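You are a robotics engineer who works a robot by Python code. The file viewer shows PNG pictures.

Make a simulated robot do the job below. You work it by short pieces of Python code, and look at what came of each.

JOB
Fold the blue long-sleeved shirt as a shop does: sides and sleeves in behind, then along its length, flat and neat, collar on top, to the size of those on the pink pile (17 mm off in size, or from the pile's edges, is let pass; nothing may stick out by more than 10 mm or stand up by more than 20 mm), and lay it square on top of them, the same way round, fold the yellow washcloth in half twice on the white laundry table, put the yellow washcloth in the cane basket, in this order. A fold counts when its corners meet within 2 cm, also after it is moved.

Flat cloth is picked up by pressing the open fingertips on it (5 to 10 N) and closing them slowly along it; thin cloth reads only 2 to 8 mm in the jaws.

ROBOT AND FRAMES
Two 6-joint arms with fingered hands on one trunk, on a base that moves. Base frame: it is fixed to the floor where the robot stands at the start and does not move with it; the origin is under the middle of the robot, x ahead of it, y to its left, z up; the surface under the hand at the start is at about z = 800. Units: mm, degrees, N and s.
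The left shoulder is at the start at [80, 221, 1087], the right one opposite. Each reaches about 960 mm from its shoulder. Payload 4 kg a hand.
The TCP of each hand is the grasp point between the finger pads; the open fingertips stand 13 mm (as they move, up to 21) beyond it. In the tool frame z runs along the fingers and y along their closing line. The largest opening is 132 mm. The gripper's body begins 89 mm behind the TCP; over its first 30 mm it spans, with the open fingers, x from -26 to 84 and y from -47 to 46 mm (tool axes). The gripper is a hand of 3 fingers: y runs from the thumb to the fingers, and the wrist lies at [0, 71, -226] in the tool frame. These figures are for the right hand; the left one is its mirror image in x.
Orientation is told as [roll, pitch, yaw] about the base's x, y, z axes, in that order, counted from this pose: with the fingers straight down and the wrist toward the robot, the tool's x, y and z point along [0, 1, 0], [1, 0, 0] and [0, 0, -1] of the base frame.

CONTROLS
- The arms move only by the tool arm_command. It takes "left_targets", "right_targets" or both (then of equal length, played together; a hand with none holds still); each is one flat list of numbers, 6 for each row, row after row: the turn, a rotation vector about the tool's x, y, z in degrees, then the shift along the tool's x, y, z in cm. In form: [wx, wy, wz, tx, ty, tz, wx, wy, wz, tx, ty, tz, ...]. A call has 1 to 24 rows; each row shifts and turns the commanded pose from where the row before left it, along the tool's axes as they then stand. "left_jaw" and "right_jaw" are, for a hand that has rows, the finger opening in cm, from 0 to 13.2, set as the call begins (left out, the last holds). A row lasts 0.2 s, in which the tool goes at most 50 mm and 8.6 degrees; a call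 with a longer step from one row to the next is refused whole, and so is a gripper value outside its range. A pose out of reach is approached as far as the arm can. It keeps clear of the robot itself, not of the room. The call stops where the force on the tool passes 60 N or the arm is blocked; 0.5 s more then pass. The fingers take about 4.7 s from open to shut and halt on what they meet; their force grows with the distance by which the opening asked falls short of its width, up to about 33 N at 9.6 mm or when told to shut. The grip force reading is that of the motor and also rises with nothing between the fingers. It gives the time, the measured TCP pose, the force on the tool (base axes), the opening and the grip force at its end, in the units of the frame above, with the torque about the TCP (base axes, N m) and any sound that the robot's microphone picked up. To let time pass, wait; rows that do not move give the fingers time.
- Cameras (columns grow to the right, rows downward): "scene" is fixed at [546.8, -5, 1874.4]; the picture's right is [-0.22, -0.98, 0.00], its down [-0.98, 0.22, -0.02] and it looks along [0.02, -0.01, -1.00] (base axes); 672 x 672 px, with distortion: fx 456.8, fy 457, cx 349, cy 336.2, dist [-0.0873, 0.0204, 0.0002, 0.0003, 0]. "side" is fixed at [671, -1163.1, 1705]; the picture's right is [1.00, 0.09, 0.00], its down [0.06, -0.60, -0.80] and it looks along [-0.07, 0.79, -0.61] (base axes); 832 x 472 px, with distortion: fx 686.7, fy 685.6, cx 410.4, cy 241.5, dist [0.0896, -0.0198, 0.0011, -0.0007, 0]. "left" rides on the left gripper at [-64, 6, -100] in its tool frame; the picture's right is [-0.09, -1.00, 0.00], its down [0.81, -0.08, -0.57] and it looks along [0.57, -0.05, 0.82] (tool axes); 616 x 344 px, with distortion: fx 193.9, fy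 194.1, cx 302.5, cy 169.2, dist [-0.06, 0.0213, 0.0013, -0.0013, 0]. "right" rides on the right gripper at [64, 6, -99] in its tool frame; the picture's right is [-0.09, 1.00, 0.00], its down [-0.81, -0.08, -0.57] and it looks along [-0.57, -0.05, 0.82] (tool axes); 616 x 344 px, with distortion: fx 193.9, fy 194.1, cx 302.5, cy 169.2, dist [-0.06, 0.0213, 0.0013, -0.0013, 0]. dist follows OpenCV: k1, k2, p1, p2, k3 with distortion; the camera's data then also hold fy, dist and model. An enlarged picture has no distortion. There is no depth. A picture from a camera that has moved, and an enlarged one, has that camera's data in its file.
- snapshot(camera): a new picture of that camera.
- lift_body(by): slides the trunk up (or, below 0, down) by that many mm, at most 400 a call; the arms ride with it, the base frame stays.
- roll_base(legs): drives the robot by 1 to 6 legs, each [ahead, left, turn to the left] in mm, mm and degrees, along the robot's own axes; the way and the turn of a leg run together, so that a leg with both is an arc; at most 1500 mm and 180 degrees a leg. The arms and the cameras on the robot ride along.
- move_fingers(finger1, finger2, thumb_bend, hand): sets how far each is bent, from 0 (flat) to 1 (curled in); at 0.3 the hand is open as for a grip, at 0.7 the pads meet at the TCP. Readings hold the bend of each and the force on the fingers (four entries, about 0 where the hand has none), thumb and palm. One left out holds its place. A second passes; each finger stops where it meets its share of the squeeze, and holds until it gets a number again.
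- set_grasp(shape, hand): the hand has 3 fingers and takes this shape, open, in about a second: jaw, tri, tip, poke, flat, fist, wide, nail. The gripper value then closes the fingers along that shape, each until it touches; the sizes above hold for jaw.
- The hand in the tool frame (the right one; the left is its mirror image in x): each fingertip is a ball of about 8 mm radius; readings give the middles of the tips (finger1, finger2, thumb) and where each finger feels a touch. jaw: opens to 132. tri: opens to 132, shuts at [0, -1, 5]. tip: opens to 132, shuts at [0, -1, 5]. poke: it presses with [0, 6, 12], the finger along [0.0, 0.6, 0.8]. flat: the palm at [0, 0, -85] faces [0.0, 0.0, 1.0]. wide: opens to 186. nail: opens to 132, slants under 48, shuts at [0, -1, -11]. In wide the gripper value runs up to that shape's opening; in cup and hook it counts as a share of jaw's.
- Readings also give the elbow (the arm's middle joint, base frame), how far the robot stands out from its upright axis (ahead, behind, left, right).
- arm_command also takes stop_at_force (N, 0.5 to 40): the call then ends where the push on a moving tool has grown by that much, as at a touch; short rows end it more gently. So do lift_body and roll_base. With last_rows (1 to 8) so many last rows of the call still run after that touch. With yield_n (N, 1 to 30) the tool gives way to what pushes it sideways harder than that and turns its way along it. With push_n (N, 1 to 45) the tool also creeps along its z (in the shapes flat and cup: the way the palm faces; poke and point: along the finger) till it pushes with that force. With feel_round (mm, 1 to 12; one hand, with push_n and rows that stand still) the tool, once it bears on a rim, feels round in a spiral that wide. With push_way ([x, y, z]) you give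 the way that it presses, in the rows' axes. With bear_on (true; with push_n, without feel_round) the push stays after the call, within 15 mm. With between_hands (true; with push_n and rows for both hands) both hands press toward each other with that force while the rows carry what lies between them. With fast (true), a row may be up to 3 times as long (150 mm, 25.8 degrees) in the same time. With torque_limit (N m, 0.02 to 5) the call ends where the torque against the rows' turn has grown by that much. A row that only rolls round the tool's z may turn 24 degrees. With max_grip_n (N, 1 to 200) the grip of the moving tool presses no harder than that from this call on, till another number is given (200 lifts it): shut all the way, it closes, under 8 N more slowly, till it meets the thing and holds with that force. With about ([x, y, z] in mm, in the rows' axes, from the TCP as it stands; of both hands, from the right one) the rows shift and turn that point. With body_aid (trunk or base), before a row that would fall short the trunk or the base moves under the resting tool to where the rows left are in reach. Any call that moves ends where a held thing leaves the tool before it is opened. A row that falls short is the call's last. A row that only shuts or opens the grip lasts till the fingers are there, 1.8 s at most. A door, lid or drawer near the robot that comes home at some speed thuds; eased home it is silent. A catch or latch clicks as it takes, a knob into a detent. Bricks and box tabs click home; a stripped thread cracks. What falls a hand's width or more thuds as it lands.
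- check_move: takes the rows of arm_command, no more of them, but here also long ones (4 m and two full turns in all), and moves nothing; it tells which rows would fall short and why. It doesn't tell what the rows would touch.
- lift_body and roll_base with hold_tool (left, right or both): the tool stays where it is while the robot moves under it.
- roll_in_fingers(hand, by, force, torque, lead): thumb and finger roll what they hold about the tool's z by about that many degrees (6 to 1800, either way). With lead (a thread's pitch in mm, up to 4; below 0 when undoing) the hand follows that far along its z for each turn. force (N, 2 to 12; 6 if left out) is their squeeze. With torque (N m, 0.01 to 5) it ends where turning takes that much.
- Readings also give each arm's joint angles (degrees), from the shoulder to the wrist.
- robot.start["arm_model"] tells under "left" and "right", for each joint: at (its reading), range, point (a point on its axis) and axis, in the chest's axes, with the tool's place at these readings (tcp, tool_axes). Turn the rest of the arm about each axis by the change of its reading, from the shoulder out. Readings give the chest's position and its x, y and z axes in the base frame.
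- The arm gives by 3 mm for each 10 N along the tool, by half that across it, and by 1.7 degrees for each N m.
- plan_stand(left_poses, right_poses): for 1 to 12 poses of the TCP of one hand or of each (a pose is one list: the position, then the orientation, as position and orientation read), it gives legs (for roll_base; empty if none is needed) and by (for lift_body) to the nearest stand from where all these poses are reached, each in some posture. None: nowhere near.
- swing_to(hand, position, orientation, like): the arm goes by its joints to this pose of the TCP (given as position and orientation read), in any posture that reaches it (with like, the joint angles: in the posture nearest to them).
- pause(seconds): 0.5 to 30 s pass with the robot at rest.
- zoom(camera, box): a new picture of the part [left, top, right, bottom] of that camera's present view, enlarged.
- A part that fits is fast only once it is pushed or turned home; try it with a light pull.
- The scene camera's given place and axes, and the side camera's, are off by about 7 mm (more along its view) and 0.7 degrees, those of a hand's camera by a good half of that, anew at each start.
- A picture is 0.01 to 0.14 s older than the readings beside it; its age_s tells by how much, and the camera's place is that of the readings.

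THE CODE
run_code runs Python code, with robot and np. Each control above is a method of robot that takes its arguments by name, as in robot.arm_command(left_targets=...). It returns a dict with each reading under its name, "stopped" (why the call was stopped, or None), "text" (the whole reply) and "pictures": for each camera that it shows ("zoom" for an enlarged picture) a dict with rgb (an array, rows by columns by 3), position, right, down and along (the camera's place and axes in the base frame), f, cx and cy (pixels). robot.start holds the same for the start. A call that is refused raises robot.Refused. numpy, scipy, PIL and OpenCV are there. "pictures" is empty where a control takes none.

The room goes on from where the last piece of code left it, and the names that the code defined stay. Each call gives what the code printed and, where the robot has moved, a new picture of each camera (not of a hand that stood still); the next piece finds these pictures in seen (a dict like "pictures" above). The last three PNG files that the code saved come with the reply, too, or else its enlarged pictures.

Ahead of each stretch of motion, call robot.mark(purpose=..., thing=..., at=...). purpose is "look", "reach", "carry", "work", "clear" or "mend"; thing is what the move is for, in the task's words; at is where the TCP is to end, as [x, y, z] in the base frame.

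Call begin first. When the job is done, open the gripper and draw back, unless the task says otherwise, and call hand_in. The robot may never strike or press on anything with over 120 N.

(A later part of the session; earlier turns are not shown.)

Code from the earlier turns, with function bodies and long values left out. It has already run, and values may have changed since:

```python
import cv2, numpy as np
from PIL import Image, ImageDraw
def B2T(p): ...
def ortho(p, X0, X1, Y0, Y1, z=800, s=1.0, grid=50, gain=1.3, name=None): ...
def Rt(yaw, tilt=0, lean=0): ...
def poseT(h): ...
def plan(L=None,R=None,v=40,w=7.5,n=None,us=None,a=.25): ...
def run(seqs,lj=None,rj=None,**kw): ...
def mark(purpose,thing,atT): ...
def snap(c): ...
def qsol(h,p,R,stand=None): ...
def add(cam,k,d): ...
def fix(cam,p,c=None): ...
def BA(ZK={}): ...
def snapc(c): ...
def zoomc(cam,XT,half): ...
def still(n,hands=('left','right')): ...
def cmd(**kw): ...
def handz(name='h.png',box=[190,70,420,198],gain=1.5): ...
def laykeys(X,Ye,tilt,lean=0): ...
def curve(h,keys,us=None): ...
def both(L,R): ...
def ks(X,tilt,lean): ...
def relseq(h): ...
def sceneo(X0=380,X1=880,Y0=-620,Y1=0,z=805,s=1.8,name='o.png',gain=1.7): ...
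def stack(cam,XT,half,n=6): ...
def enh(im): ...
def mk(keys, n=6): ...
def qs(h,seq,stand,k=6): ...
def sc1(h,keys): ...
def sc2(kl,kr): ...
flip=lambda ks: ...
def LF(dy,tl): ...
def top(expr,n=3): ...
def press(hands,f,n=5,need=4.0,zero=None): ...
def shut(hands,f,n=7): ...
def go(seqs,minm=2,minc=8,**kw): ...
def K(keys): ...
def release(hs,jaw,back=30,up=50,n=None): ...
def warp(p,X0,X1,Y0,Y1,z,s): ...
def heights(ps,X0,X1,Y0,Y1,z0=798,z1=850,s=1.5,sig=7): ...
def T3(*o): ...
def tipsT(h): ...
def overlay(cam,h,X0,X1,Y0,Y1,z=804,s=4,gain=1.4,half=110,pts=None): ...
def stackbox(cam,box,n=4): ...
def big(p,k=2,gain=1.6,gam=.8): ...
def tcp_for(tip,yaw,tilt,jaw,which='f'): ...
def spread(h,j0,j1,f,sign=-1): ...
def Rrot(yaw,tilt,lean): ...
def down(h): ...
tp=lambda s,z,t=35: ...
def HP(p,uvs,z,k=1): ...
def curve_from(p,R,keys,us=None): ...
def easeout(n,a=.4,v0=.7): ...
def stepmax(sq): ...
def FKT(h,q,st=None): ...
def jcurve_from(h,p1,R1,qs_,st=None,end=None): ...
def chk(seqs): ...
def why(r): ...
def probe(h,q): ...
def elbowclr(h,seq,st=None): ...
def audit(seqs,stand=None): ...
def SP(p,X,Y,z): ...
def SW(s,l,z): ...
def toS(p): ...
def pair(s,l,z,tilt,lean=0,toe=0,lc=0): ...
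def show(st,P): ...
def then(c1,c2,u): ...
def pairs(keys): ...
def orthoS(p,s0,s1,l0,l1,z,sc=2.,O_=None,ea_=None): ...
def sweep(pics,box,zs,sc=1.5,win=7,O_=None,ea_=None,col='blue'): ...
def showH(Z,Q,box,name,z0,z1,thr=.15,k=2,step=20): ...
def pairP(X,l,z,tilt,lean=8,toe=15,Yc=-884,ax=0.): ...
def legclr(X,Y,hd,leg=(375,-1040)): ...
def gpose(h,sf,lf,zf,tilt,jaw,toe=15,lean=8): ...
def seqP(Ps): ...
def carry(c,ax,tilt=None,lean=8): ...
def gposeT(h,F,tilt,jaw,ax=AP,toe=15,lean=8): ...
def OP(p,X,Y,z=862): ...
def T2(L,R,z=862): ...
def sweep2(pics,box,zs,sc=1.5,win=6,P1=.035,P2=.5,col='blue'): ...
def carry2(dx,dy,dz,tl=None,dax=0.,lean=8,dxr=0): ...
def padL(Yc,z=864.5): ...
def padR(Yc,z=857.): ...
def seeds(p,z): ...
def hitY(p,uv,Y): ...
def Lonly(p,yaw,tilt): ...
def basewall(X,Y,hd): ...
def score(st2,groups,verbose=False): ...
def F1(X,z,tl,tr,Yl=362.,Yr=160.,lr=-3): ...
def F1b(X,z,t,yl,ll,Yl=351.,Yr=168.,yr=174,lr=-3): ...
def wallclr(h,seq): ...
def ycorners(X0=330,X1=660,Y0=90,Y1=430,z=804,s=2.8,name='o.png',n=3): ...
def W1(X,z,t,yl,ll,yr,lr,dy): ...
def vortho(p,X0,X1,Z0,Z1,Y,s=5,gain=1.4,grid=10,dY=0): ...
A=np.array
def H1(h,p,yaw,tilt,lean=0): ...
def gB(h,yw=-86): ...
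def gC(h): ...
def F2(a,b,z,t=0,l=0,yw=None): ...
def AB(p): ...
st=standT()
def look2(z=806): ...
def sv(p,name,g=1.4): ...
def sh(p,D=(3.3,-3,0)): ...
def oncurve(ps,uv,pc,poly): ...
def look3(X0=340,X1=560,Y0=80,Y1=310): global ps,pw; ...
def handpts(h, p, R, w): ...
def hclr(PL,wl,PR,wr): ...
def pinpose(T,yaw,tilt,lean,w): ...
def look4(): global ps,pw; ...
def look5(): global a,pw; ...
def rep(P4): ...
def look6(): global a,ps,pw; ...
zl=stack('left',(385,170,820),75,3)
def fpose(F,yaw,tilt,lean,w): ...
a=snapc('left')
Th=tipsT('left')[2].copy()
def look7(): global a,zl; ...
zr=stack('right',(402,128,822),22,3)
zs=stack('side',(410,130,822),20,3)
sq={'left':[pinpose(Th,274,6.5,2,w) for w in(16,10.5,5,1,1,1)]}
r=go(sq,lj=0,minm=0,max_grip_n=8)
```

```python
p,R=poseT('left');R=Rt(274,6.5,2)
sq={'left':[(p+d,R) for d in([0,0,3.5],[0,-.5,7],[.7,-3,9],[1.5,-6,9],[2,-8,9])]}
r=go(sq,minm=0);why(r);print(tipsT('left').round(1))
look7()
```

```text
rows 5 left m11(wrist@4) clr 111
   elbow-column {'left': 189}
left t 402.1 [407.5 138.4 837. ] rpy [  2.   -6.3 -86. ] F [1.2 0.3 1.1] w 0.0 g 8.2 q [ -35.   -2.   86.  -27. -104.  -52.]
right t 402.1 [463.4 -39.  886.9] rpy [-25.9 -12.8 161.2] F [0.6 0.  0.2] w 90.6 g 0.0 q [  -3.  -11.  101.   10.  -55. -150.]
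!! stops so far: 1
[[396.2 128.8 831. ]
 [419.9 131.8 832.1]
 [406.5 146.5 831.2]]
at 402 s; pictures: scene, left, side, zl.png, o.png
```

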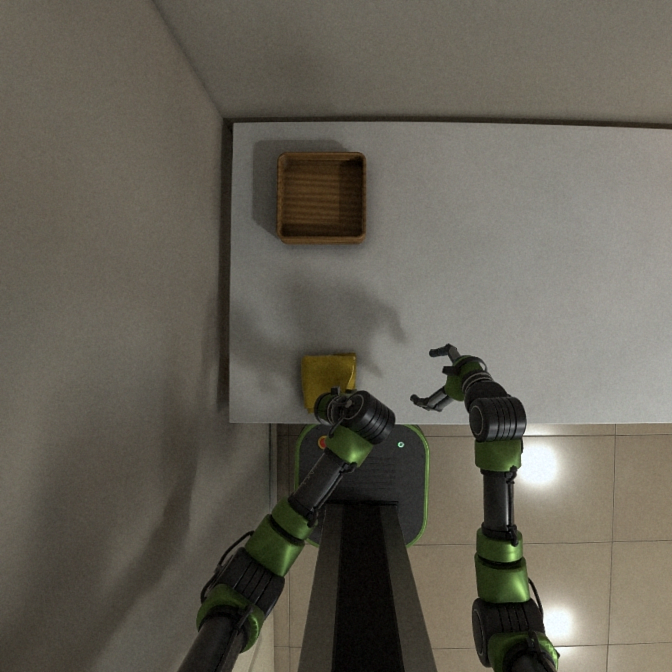

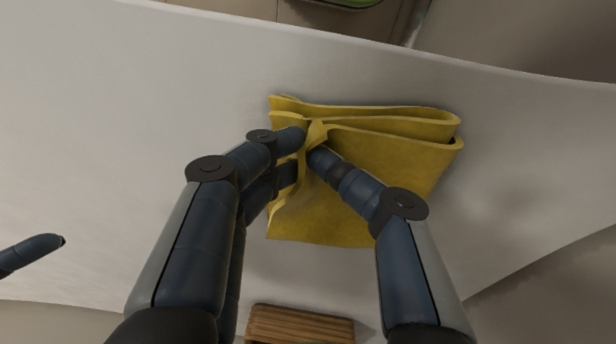

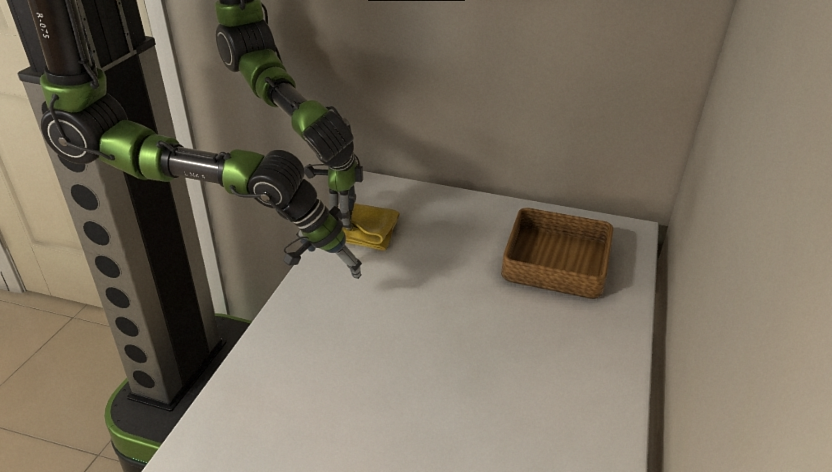

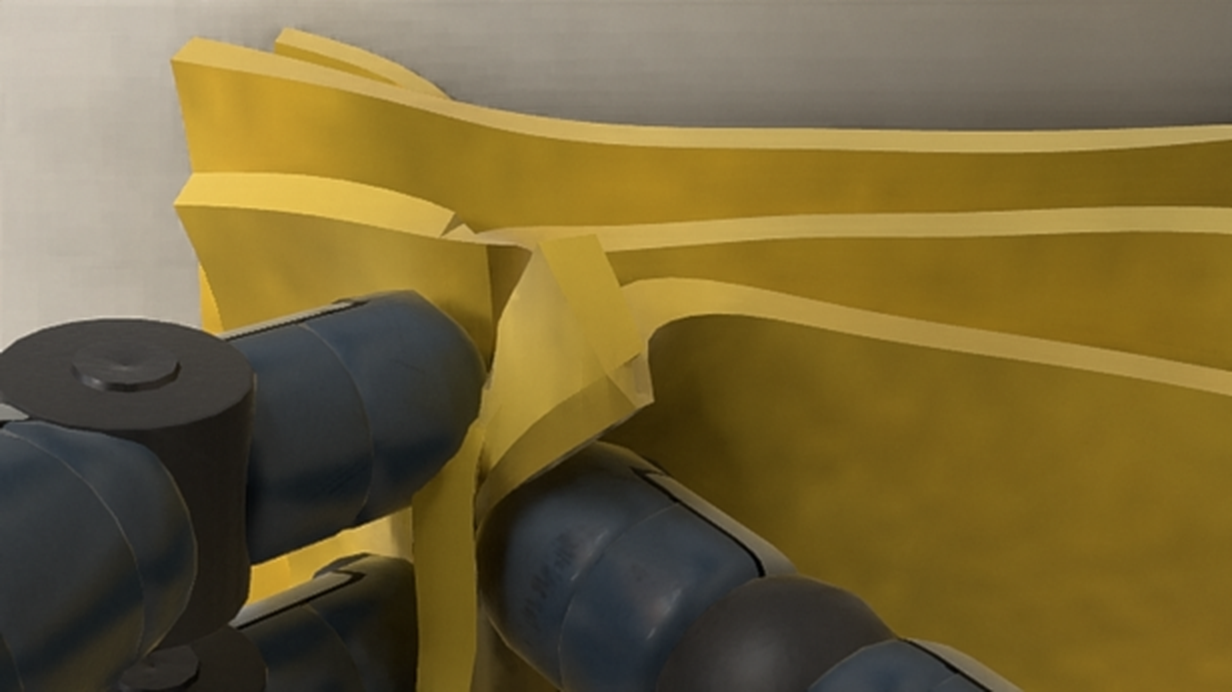

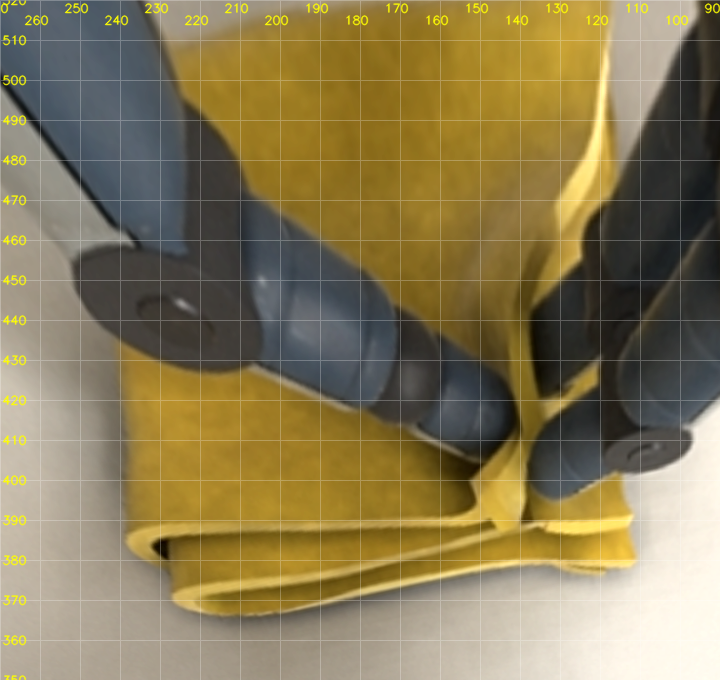

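```python
p,R=poseT('left');R=Rt(274,6.5,2);yv=R[:,1]
sq={'left':[(p-yv*d+[0,0,dz],R) for d,dz in((2,0),(5,-.3),(7.5,-.6),(8,-1))]}
r=go(sq,lj=16,minm=0);why(r);print(tipsT('left').round(1))
look7()
```

```text
rows 4 left m11(wrist@0) clr 112
   elbow-column {'left': 189}
left t 403.0 [406.8 146.1 835.9] rpy [  1.8  -6.8 -85.9] F [ 1.1 -0.7  1.5] w 17.3 g 0.0 q [ -34.   -3.   87.  -27. -103.  -53.]
right t 403.0 [463.3 -39.  886.9] rpy [-25.9 -12.8 161.2] F [ 0.8 -0.3 -0.1] w 90.6 g 0.1 q [  -3.  -11.  101.   10.  -55. -150.]
!! stops so far: 1
[[395.9 128.6 831.9]
 [419.8 130.5 833.6]
 [405.4 162.1 829. ]]
at 403 s; pictures: scene, left, side, zl.png, o.png
```

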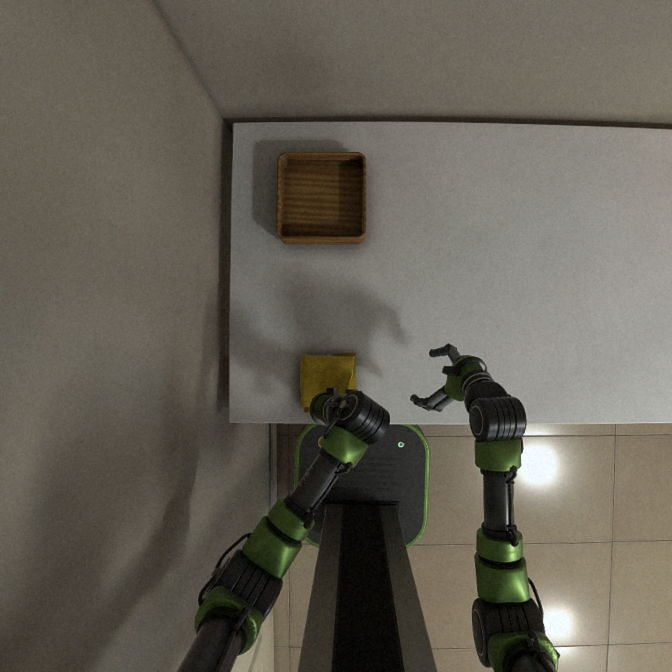

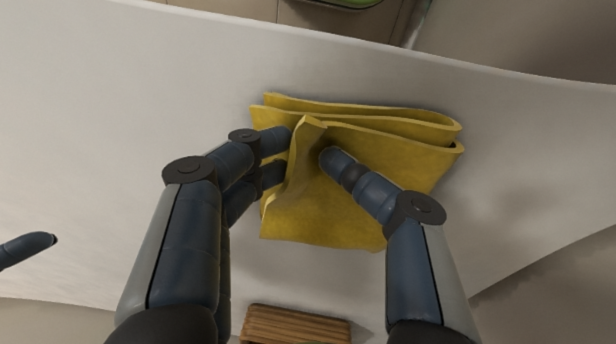

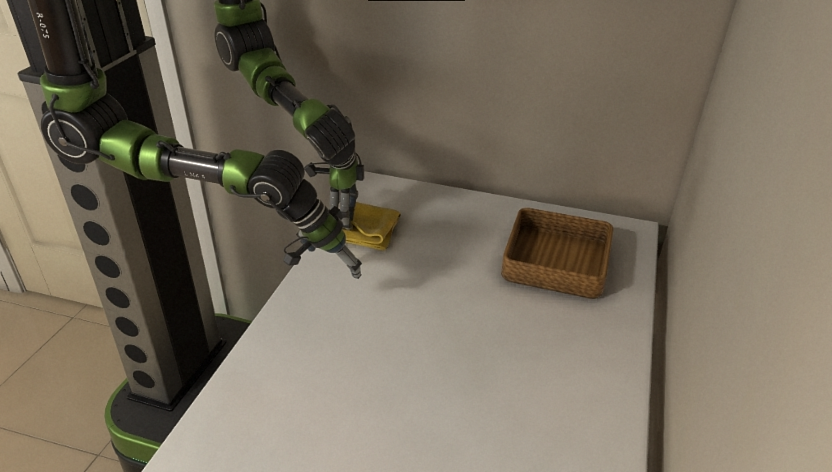

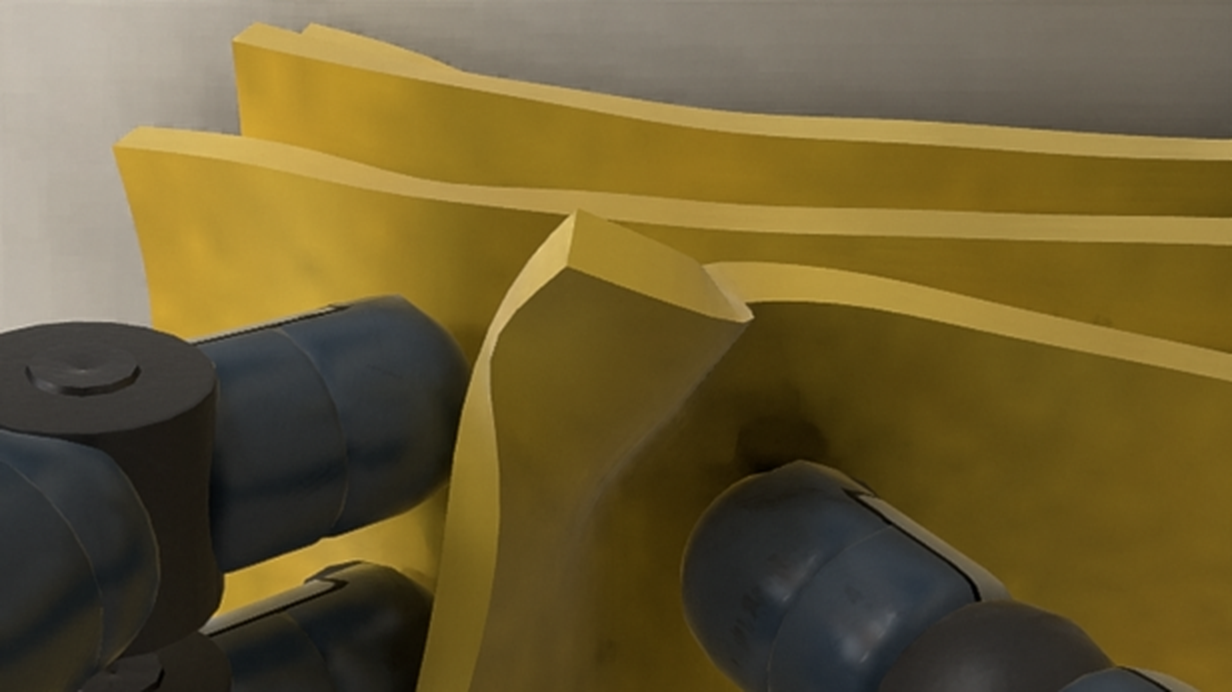

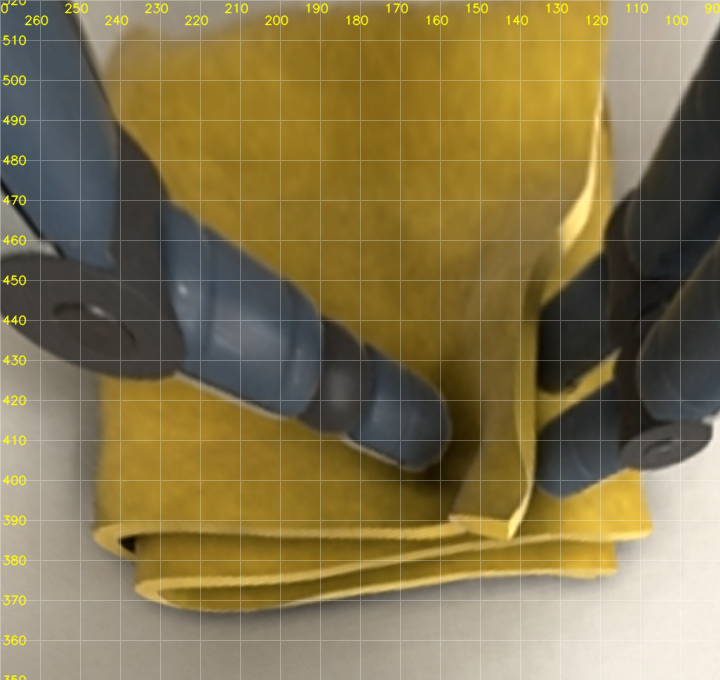

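```python
p,R=poseT('left');R=Rt(274,6.5,2);yv=R[:,1]
sq={'left':[(p+yv*d+[0,0,dz],R) for d,dz in((2.5,.3),(5.5,.7),(8,1),(8.5,1),(8.5,1))]}
r=go(sq,lj=0,minm=0,max_grip_n=8);why(r)
a=snapc('left');i1=ortho(a,355,430,85,265,z=817,s=6,grid=10,gain=1.4)
p,R_=poseT('left')
sq={'left':[(p+d,R) for d in([.5,-2.5,.5],[1.3,-6,.5],[2,-9,0])]}
r=go(sq,minm=0);why(r);print(tipsT('left').round(1))
a=snapc('left');i2=ortho(a,355,430,85,265,z=817,s=6,grid=10,gain=1.4)
Image.fromarray(np.vstack([i1,i2])).save('o.png')
Image.fromarray(np.clip(a['rgb']*1.3,0,255).astype(np.uint8)).resize((1232,688),Image.LANCZOS).save('h.png')
```

```text
rows 5 left m11(wrist@3) clr 110
   elbow-column {'left': 190}
left t 404.6 [407.6 138.1 837.3] rpy [  2.3  -6.8 -86. ] F [1.1 0.7 0.9] w 0.0 g 7.7 q [ -35.   -2.   86.  -27. -104.  -52.]
right t 404.6 [463.4 -39.  886.9] rpy [-25.9 -12.8 161.2] F [ 0.7 -0.2  0.2] w 90.6 g 0.0 q [  -3.  -11.  101.   10.  -55. -150.]
!! stops so far: 1
rows 3 left m11(wrist@2) clr 101
   elbow-column {'left': 192}
left t 405.9 [409.7 128.8 836.6] rpy [  2.3  -6.3 -86. ] F [1.5 0.9 0.8] w 0.0 g 8.0 q [ -36.   -1.   85.  -27. -104.  -50.]
right t 405.9 [463.4 -39.  886.9] rpy [-25.9 -12.8 161.2] F [ 0.9 -0.1  0. ] w 90.6 g 0.0 q [  -3.  -11.  101.   10.  -55. -150.]
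!! stops so far: 1
[[398.5 119.7 830.7]
 [422.  123.3 830.7]
 [409.9 137.8 830.6]]
at 406 s; pictures: scene, left, side, o.png, h.png
```

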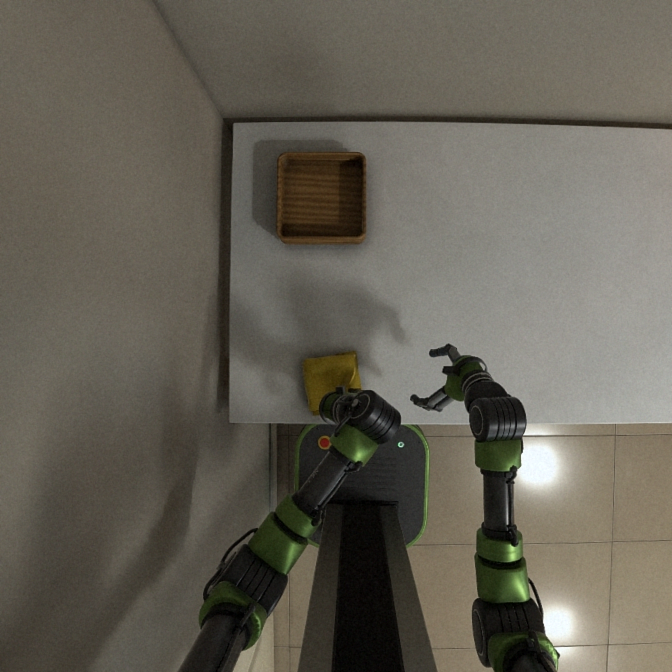

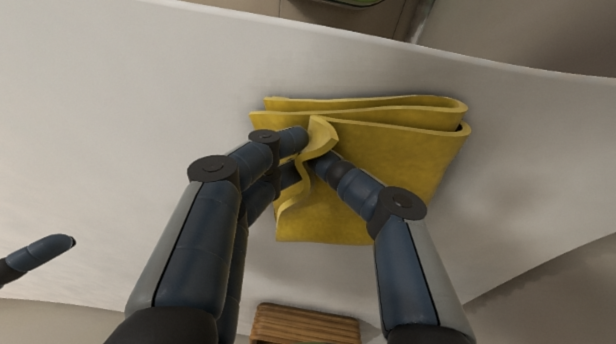

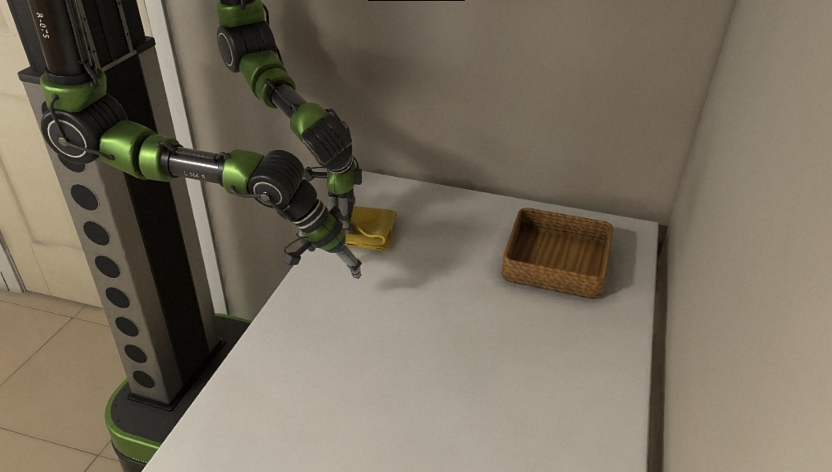

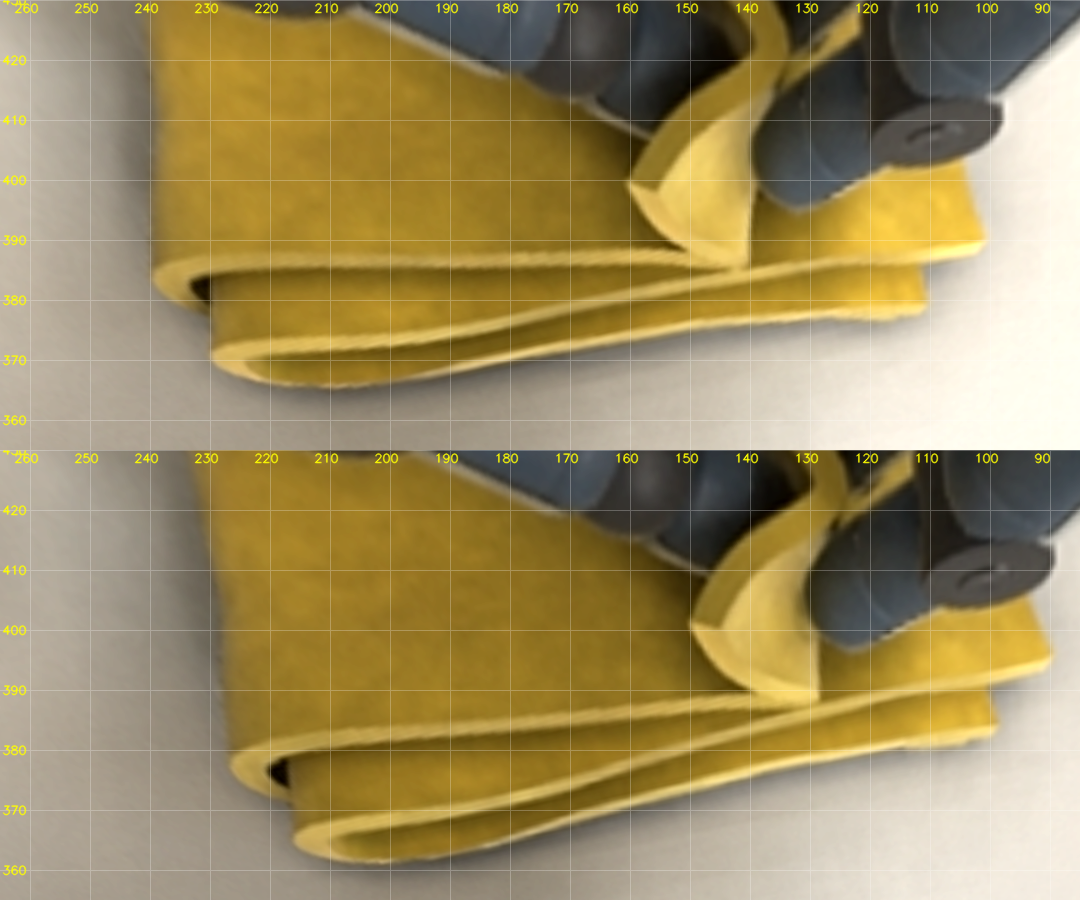

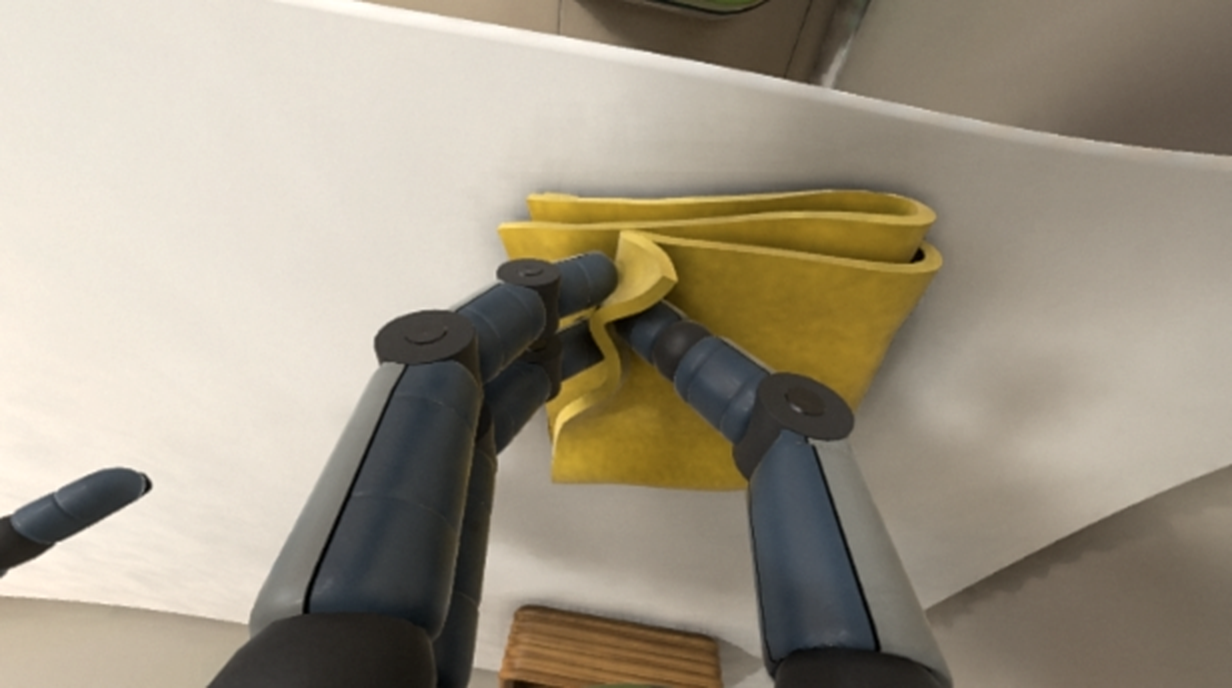

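```python
PLa=(A([409,132,860.]),Rt(274,14,2));PLb=(A([409,119,860.]),Rt(274,14,2));PLc=(A([409,117,848.]),Rt(274,16,2))
res=[]
for yaw in(150,160,170,180,190):
  for tilt in(12,18,24):
    for lean in(-30,-36,-42):
      for w in(90,):
        PR=pinpose([395,108,819.5],yaw,tilt,lean,w);b,rb=handpts('right',*PR,w)
        q=qsol('right',*PR,st)
        if q[5]>0 or q[5]<-167: continue
        low=(b[1:,2]-rb[1:]).min()-801
        hc=[hclr(PL,0,PR,w) for PL in(PLa,PLb,PLc)];e=elbowclr('right',[PR],st)[0]
        res.append((min(low,min(h[0] for h in hc),e-95),low,hc,e,yaw,tilt,lean,q.round()))
res.sort(key=lambda x:-x[0])
for r_ in res[:8]: print(round(r_[0]),round(r_[1]),[(float(h[0]),h[1]) for h in r_[2]],round(r_[3]),r_[4:])
```

```text
2 19 [(17.5, (10, 12)), (9.4, (10, 12)), (2.1, (8, 1))] 182 (150, 24, -42, array([-37., -21.,  95., -12., -37., -83.]))
2 19 [(16.0, (10, 12)), (6.2, (10, 12)), (1.8, (8, 1))] 170 (160, 24, -42, array([ -31.,  -20.,   94.,    5.,  -36., -110.]))
2 19 [(14.7, (10, 12)), (3.5, (10, 12)), (1.5, (8, 1))] 161 (170, 24, -42, array([ -25.,  -17.,   93.,   20.,  -40., -134.]))
1 19 [(13.7, (10, 12)), (1.5, (10, 12)), (1.2, (8, 1))] 159 (180, 24, -42, array([ -21.,  -15.,   90.,   29.,  -47., -152.]))
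1 20 [(20.0, (8, 1)), (11.6, (8, 1)), (1.0, (8, 1))] 192 (150, 18, -42, array([-43., -21.,  95., -26., -36., -70.]))
1 20 [(19.0, (10, 12)), (10.3, (10, 12)), (0.7, (8, 1))] 179 (160, 18, -42, array([ -35.,  -21.,   94.,   -6.,  -31., -100.]))
0 20 [(17.6, (10, 12)), (7.2, (10, 12)), (0.4, (8, 1))] 166 (170, 18, -42, array([ -28.,  -20.,   93.,   15.,  -33., -131.]))
0 19 [(12.9, (10, 12)), (0.4, (10, 12)), (1.1, (8, 1))] 165 (190, 24, -42, array([ -18.,  -11.,   87.,   35.,  -54., -165.]))
at 406 s; pictures: none, as the robot has not moved
```

```python
PLa=(A([409,132,860.]),Rt(274,22,2));PLb=(A([409,119,860.]),Rt(274,22,2));PLc=(A([409,117,852.]),Rt(274,24,2))
Pp=pinpose([395,108,819.5],158,18,-42,90);Rp=Pp[1]
print([hclr(P,0,Pp,90) for P in(PLa,PLb,PLc)]);show(st,{'left':PLb,'right':Pp})
cl=curve('left',[PLa,(PLa[0]+[0,0,.01],PLa[1])],[.55,1]);cr=curve('right',[(Pp[0]+[12,-55,26],Rp),(Pp[0]+[1,-6,13],Rp)])
sq=plan(L=cl,R=cr,v=24,w=5)
print([hclr(P,0,Q,90)[0] for P,Q in zip(sq['left'],sq['right'])]);print([int((lambda b:(b[0][:,2]-b[1]).min())(handpts('right',*P,90))) for P in sq['right']])
audit(sq);c_=chk(sq)
if 'every row is in reach' in c_['text']:
    mark('mend','yellow washcloth',Pp[0])
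    r=go(sq,minc=-5);why(r);print(tipsT('right').round(1))
    a=snapc('left');b=snapc('right');Image.fromarray(np.clip(np.vstack([a['rgb'],b['rgb']])*1.3,0,255).astype(np.uint8)).resize((1078,1204),Image.LANCZOS).save('h.png')
    ortho(a,355,450,75,255,z=817,s=6,grid=10,gain=1.4,name='o.png')
```

```text
[(np.float64(20.3), (8, 1)), (np.float64(12.3), (8, 1)), (np.float64(4.7), (8, 1))]
[[-29, -6, 95, -16, -97, -56], [-36, -21, 94, -11, -32, -93]] m18 clr8 elb [180, 181]
[np.float64(80.5), np.float64(74.5), np.float64(66.0), np.float64(58.4), np.float64(54.5), np.float64(53.9), np.float64(55.6), np.float64(58.0), np.float64(50.1), np.float64(33.4), np.float64(21.3), np.float64(15.7), np.float64(14.3)]
[862, 861, 859, 856, 852, 849, 844, 840, 836, 831, 827, 824, 823]
rows 13 left m11(wrist@0) right m30(sing@10) clr 16
   elbow-column {'left': 177, 'right': 134}
every row is in reach
left fingertips at the last pose, as now bent (base frame): [[415.0, 28.0, 857.0], [439.0, 25.0, 856.0], [429.0, 41.0, 852.0]]
right fingertips at the last pose, as now bent (base frame): [[319.0, 64.0, 856.0], [333.0, 75.0, 872.0], [409.0, 10.0, 832.0]]
rows 13 left m11(wrist@0) right m30(sing@10) clr 16
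   elbow-column {'left': 177, 'right': 134}
left t 408.9 [408.7 132.1 860.9] rpy [  1.9 -22.  -86. ] F [ 1.  -0.3 -0.1] w 0.0 g 8.4 q [-27.  -7.  96. -16. -97. -58.]
right t 408.9 [347.7 118.5 851.7] rpy [-41.9 -18.1 157.9] F [ 0.5 -0.6  0.5] w 90.6 g 0.2 q [-36. -22.  98.  -9. -34. -96.]
!! stops so far: 1
[[296.  134.2 856.1]
 [306.6 148.5 873.2]
 [395.3 101.6 832. ]]
at 409 s; pictures: scene, right, left, side, h.png, o.png
```

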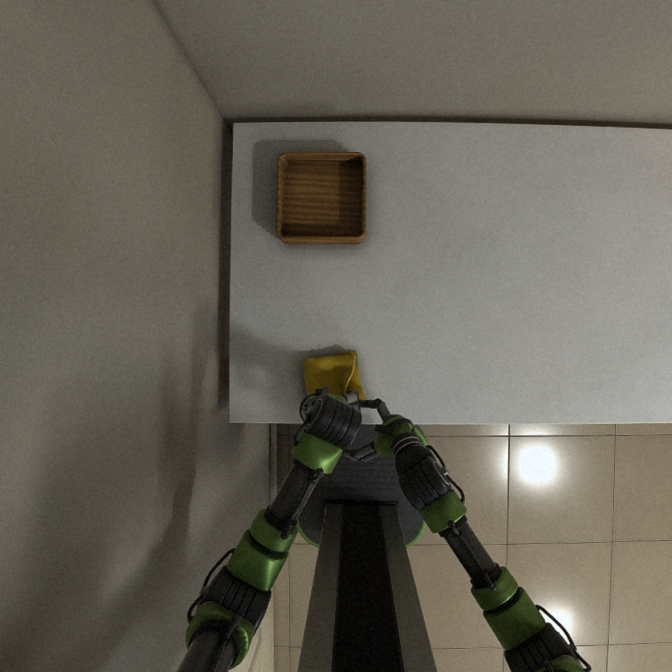

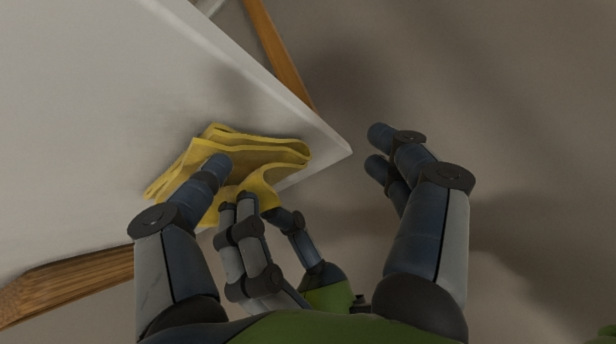

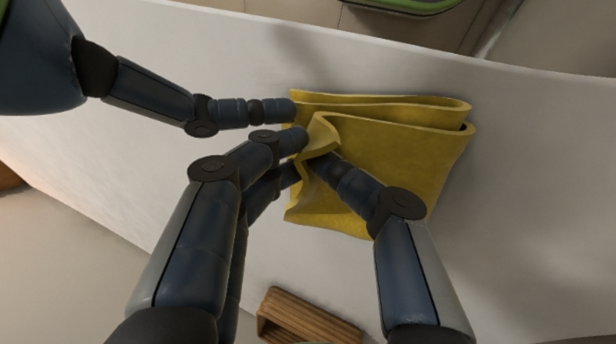

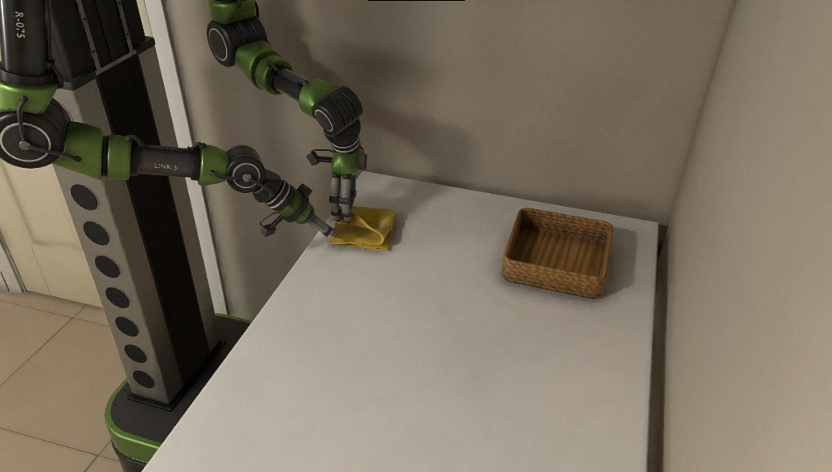

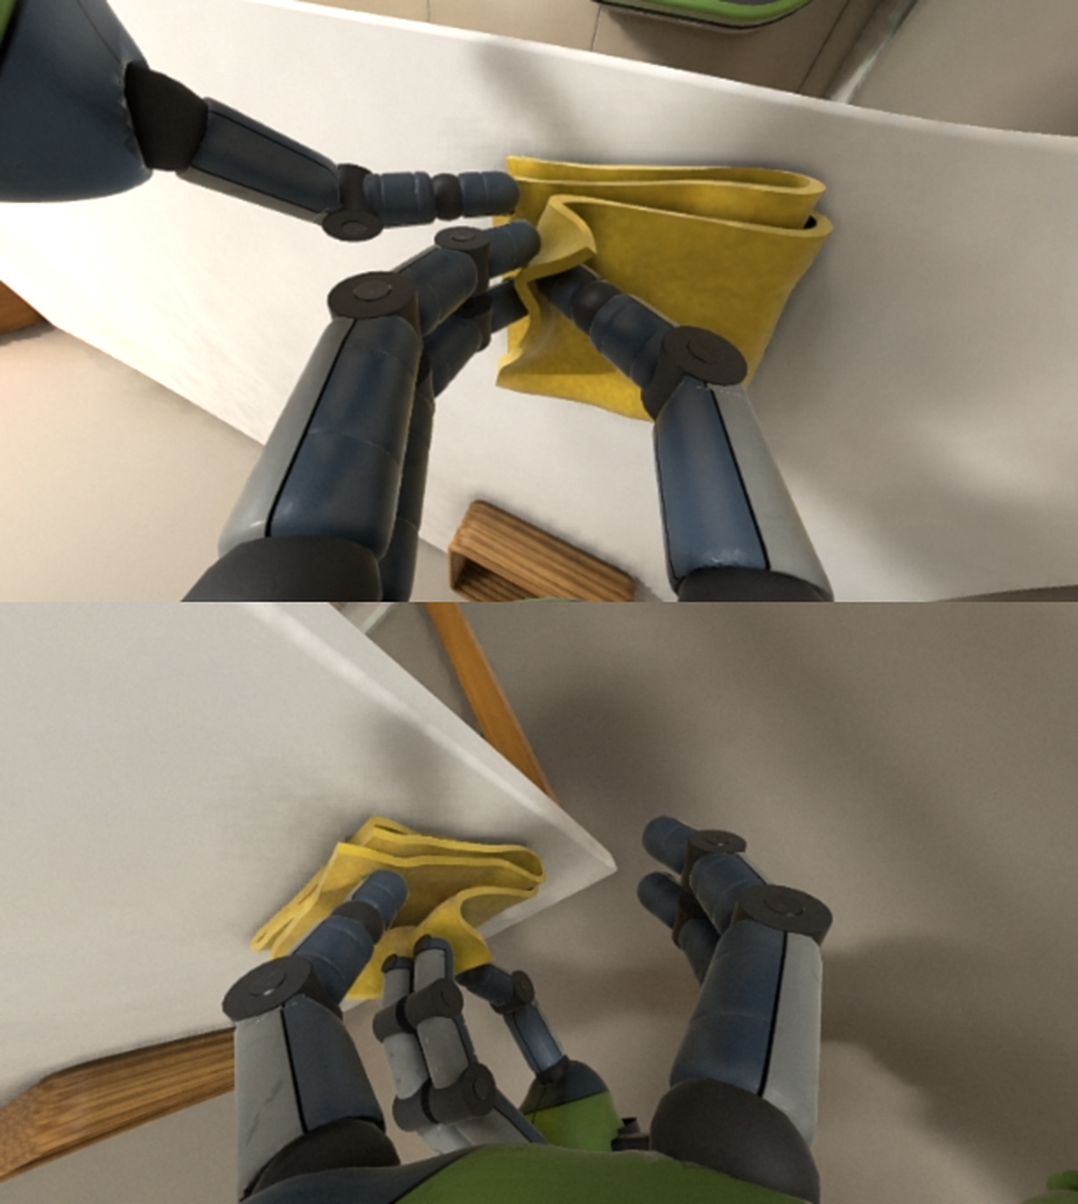

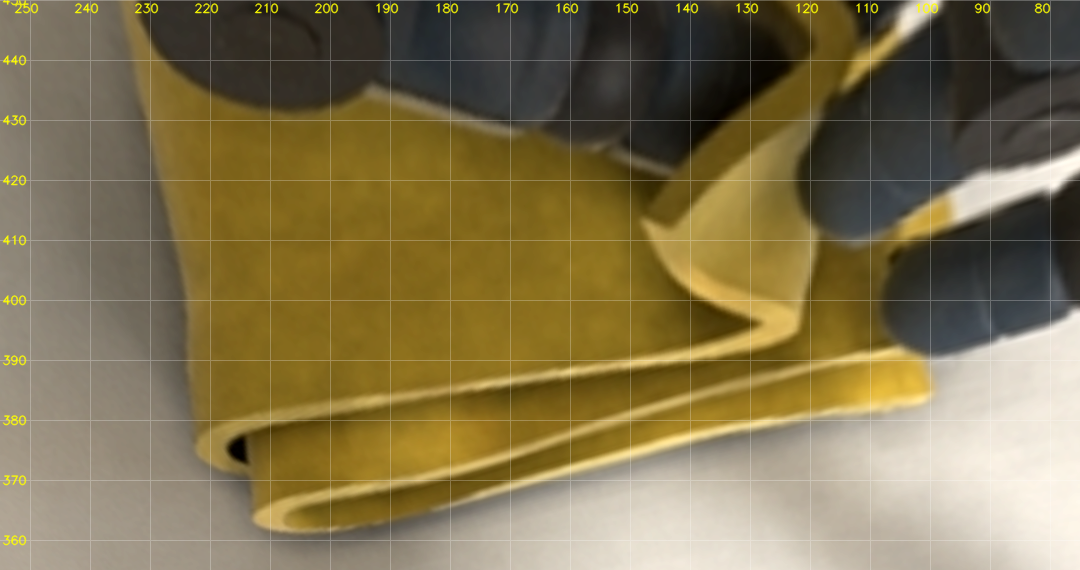

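```python
p,R=poseT('right')
sq={'right':[(p+d,Rp) for d in([.3,3.5,-1.5],[.5,6.3,-4.5],[.5,6.4,-8],[.5,6.4,-11],[.5,6.4,-13],[.5,6.4,-14.5],[.5,6.4,-16],[.5,6.4,-17.5])]}
r=run(sq,stop_at_force=4);why(r);print(tipsT('right').round(1))
a=snapc('left');i1=ortho(a,355,430,75,255,z=817,s=6,grid=10,gain=1.4)
sq=plan(L=[(A([408,119,859.]),Rt(274,22,2))],v=5)
print([hclr(P,0,poseT('right'),90)[0] for P in sq['left']])
r=go(sq,minc=-5);why(r)
a=snapc('left');b=snapc('right');i2=ortho(a,355,430,75,255,z=817,s=6,grid=10,gain=1.4)
Image.fromarray(np.vstack([i1,i2])).save('o.png')
zr=stack('right',(385,165,822),75,2);Image.fromarray(np.clip(zr['rgb'][::-1,::-1]*1.4,0,255).astype(np.uint8)).resize((1232,692),Image.LANCZOS).save('zr.png')
```

```text
STOPPED stopped in row 8 (right hand): the force on the tool changed by as much as was asked; the commanded pose now lies on the row's line, as far along as the tool got
left t 411.2 [408.7 132.2 860.8] rpy [  1.9 -22.  -86. ] F [ 0.8 -0.2 -0.2] w 0.0 g 8.1 q [-27.  -7.  96. -16. -97. -58.]
right t 411.2 [348.6 124.6 838.3] rpy [-42.1 -17.7 158.1] F [ 0.6 -0.1  1.9] w 88.3 g 0.0 q [-37. -21.  94. -12. -32. -93.]
!! stops so far: 1
!! stopped in row 8 (right hand): the force on the tool changed by as much as was asked; the commanded pose now lies on the row's line, as far along as the tool got
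[[296.8 140.1 842.4]
 [307.2 154.4 859.5]
 [396.3 107.7 819. ]]
[np.float64(19.5), np.float64(16.2), np.float64(13.2), np.float64(11.9)]
rows 4 left m18(wrist@3) clr 6
   elbow-column {'left': 178}
left t 412.3 [407.9 118.9 859.5] rpy [  1.9 -22.  -86. ] F [0.9 0.4 0.2] w 0.0 g 7.8 q [-29.  -6.  95. -16. -97. -56.]
right t 412.3 [348.4 124.2 838.6] rpy [-42.1 -17.8 158. ] F [-0.  -0.4  2.7] w 91.5 g 0.1 q [-37. -21.  94. -12. -32. -93.]
!! stops so far: 1
at 412 s; pictures: scene, right, left, side, o.png, zr.png
```

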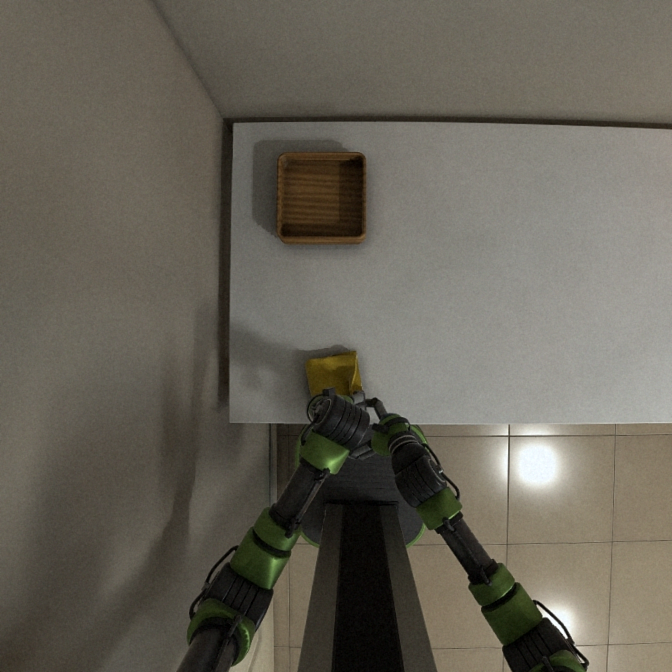

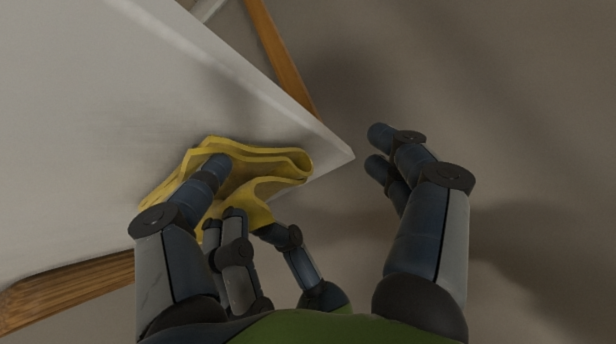

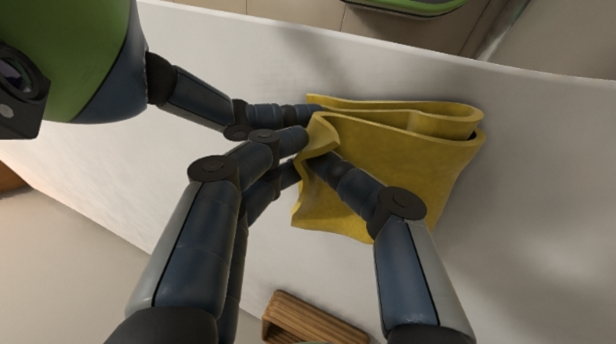

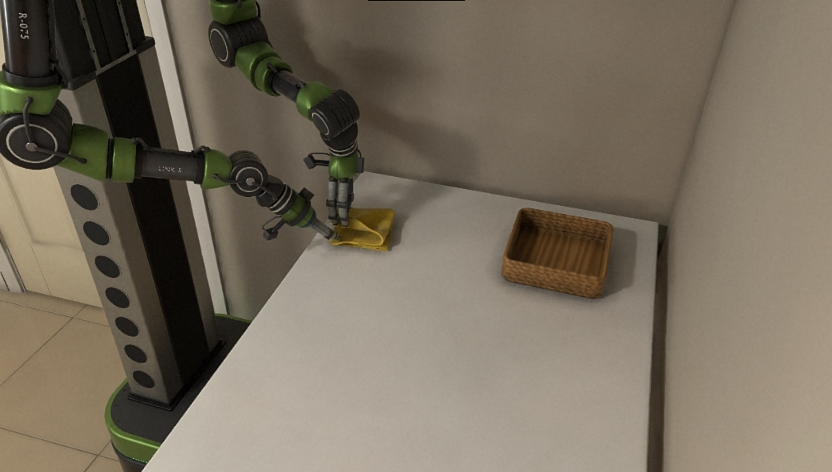

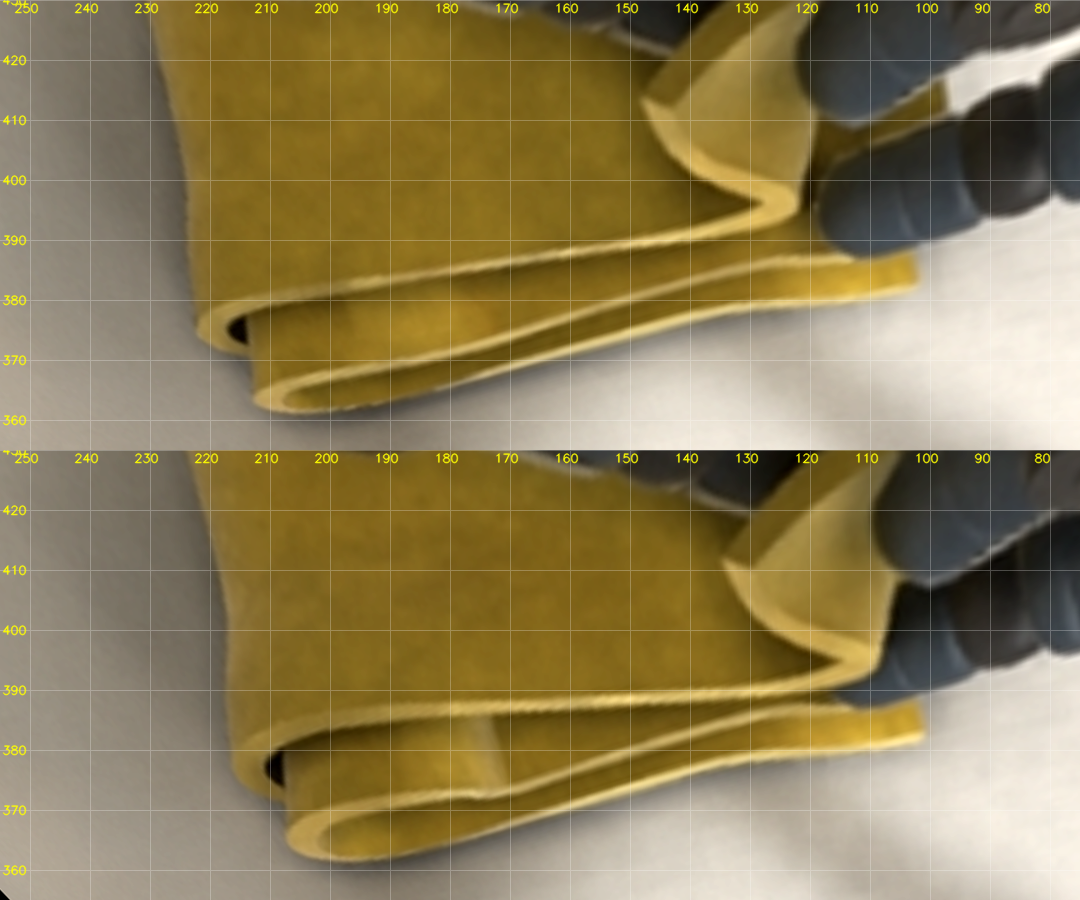

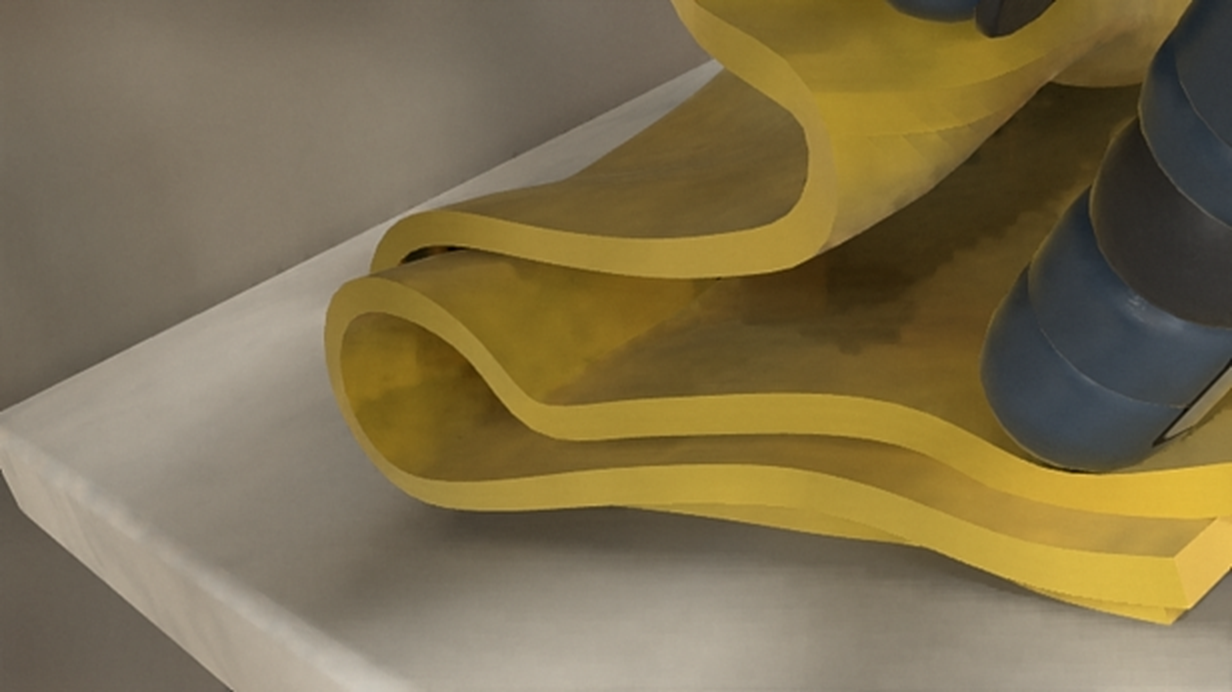

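```python
pr,Rr=poseT('right')
cr=curve('right',[(pr+[0,-3,6],Rp),(pr+[2,-30,10],Rp),(pr+[8,-62,20],Rp)],[.2,.55,1])
pl,Rl=poseT('left')
cl=curve('left',[(pl+[0,0,-.5],Rl),(A([408,119,851.]),Rt(274,19,2)),(A([408,119,837.]),Rt(274,12,2))],[.3,.6,1])
sq=plan(L=cl,R=cr,n=8)
print([hclr(P,0,Q,90)[0] for P,Q in zip(sq['left'],sq['right'])]);stepmax(sq)
r=go(sq,minc=-5);why(r)
a=snapc('left');i2=ortho(a,355,450,75,255,z=817,s=6,grid=10,gain=1.4,name='o.png')
zr=stack('right',(395,140,820),55,2);Image.fromarray(np.clip(zr['rgb'][::-1,::-1]*1.4,0,255).astype(np.uint8)).resize((1232,692),Image.LANCZOS).save('zr.png')
```

```text
[np.float64(11.1), np.float64(9.1), np.float64(13.2), np.float64(17.8), np.float64(24.5), np.float64(29.9), np.float64(32.9), np.float64(34.3)]
left max step 5.6 2.9
right max step 15.4 0.1
rows 8 left m14(wrist@7) right m29(sing@0) clr 6
   elbow-column {'left': 180, 'right': 156}
left t 414.8 [408.1 118.8 836.5] rpy [  2.2 -12.2 -86. ] F [ 1.3 -0.2  1.7] w 0.0 g 8.2 q [ -35.   -2.   87.  -23. -101.  -51.]
right t 414.8 [356.4  63.6 857.6] rpy [-42.  -17.9 158. ] F [ 0.5 -0.2  0.1] w 89.3 g 0.1 q [ -21.  -25.  101.    9.  -33. -122.]
!! stops so far: 1
at 415 s; pictures: scene, right, left, side, o.png, zr.png
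```

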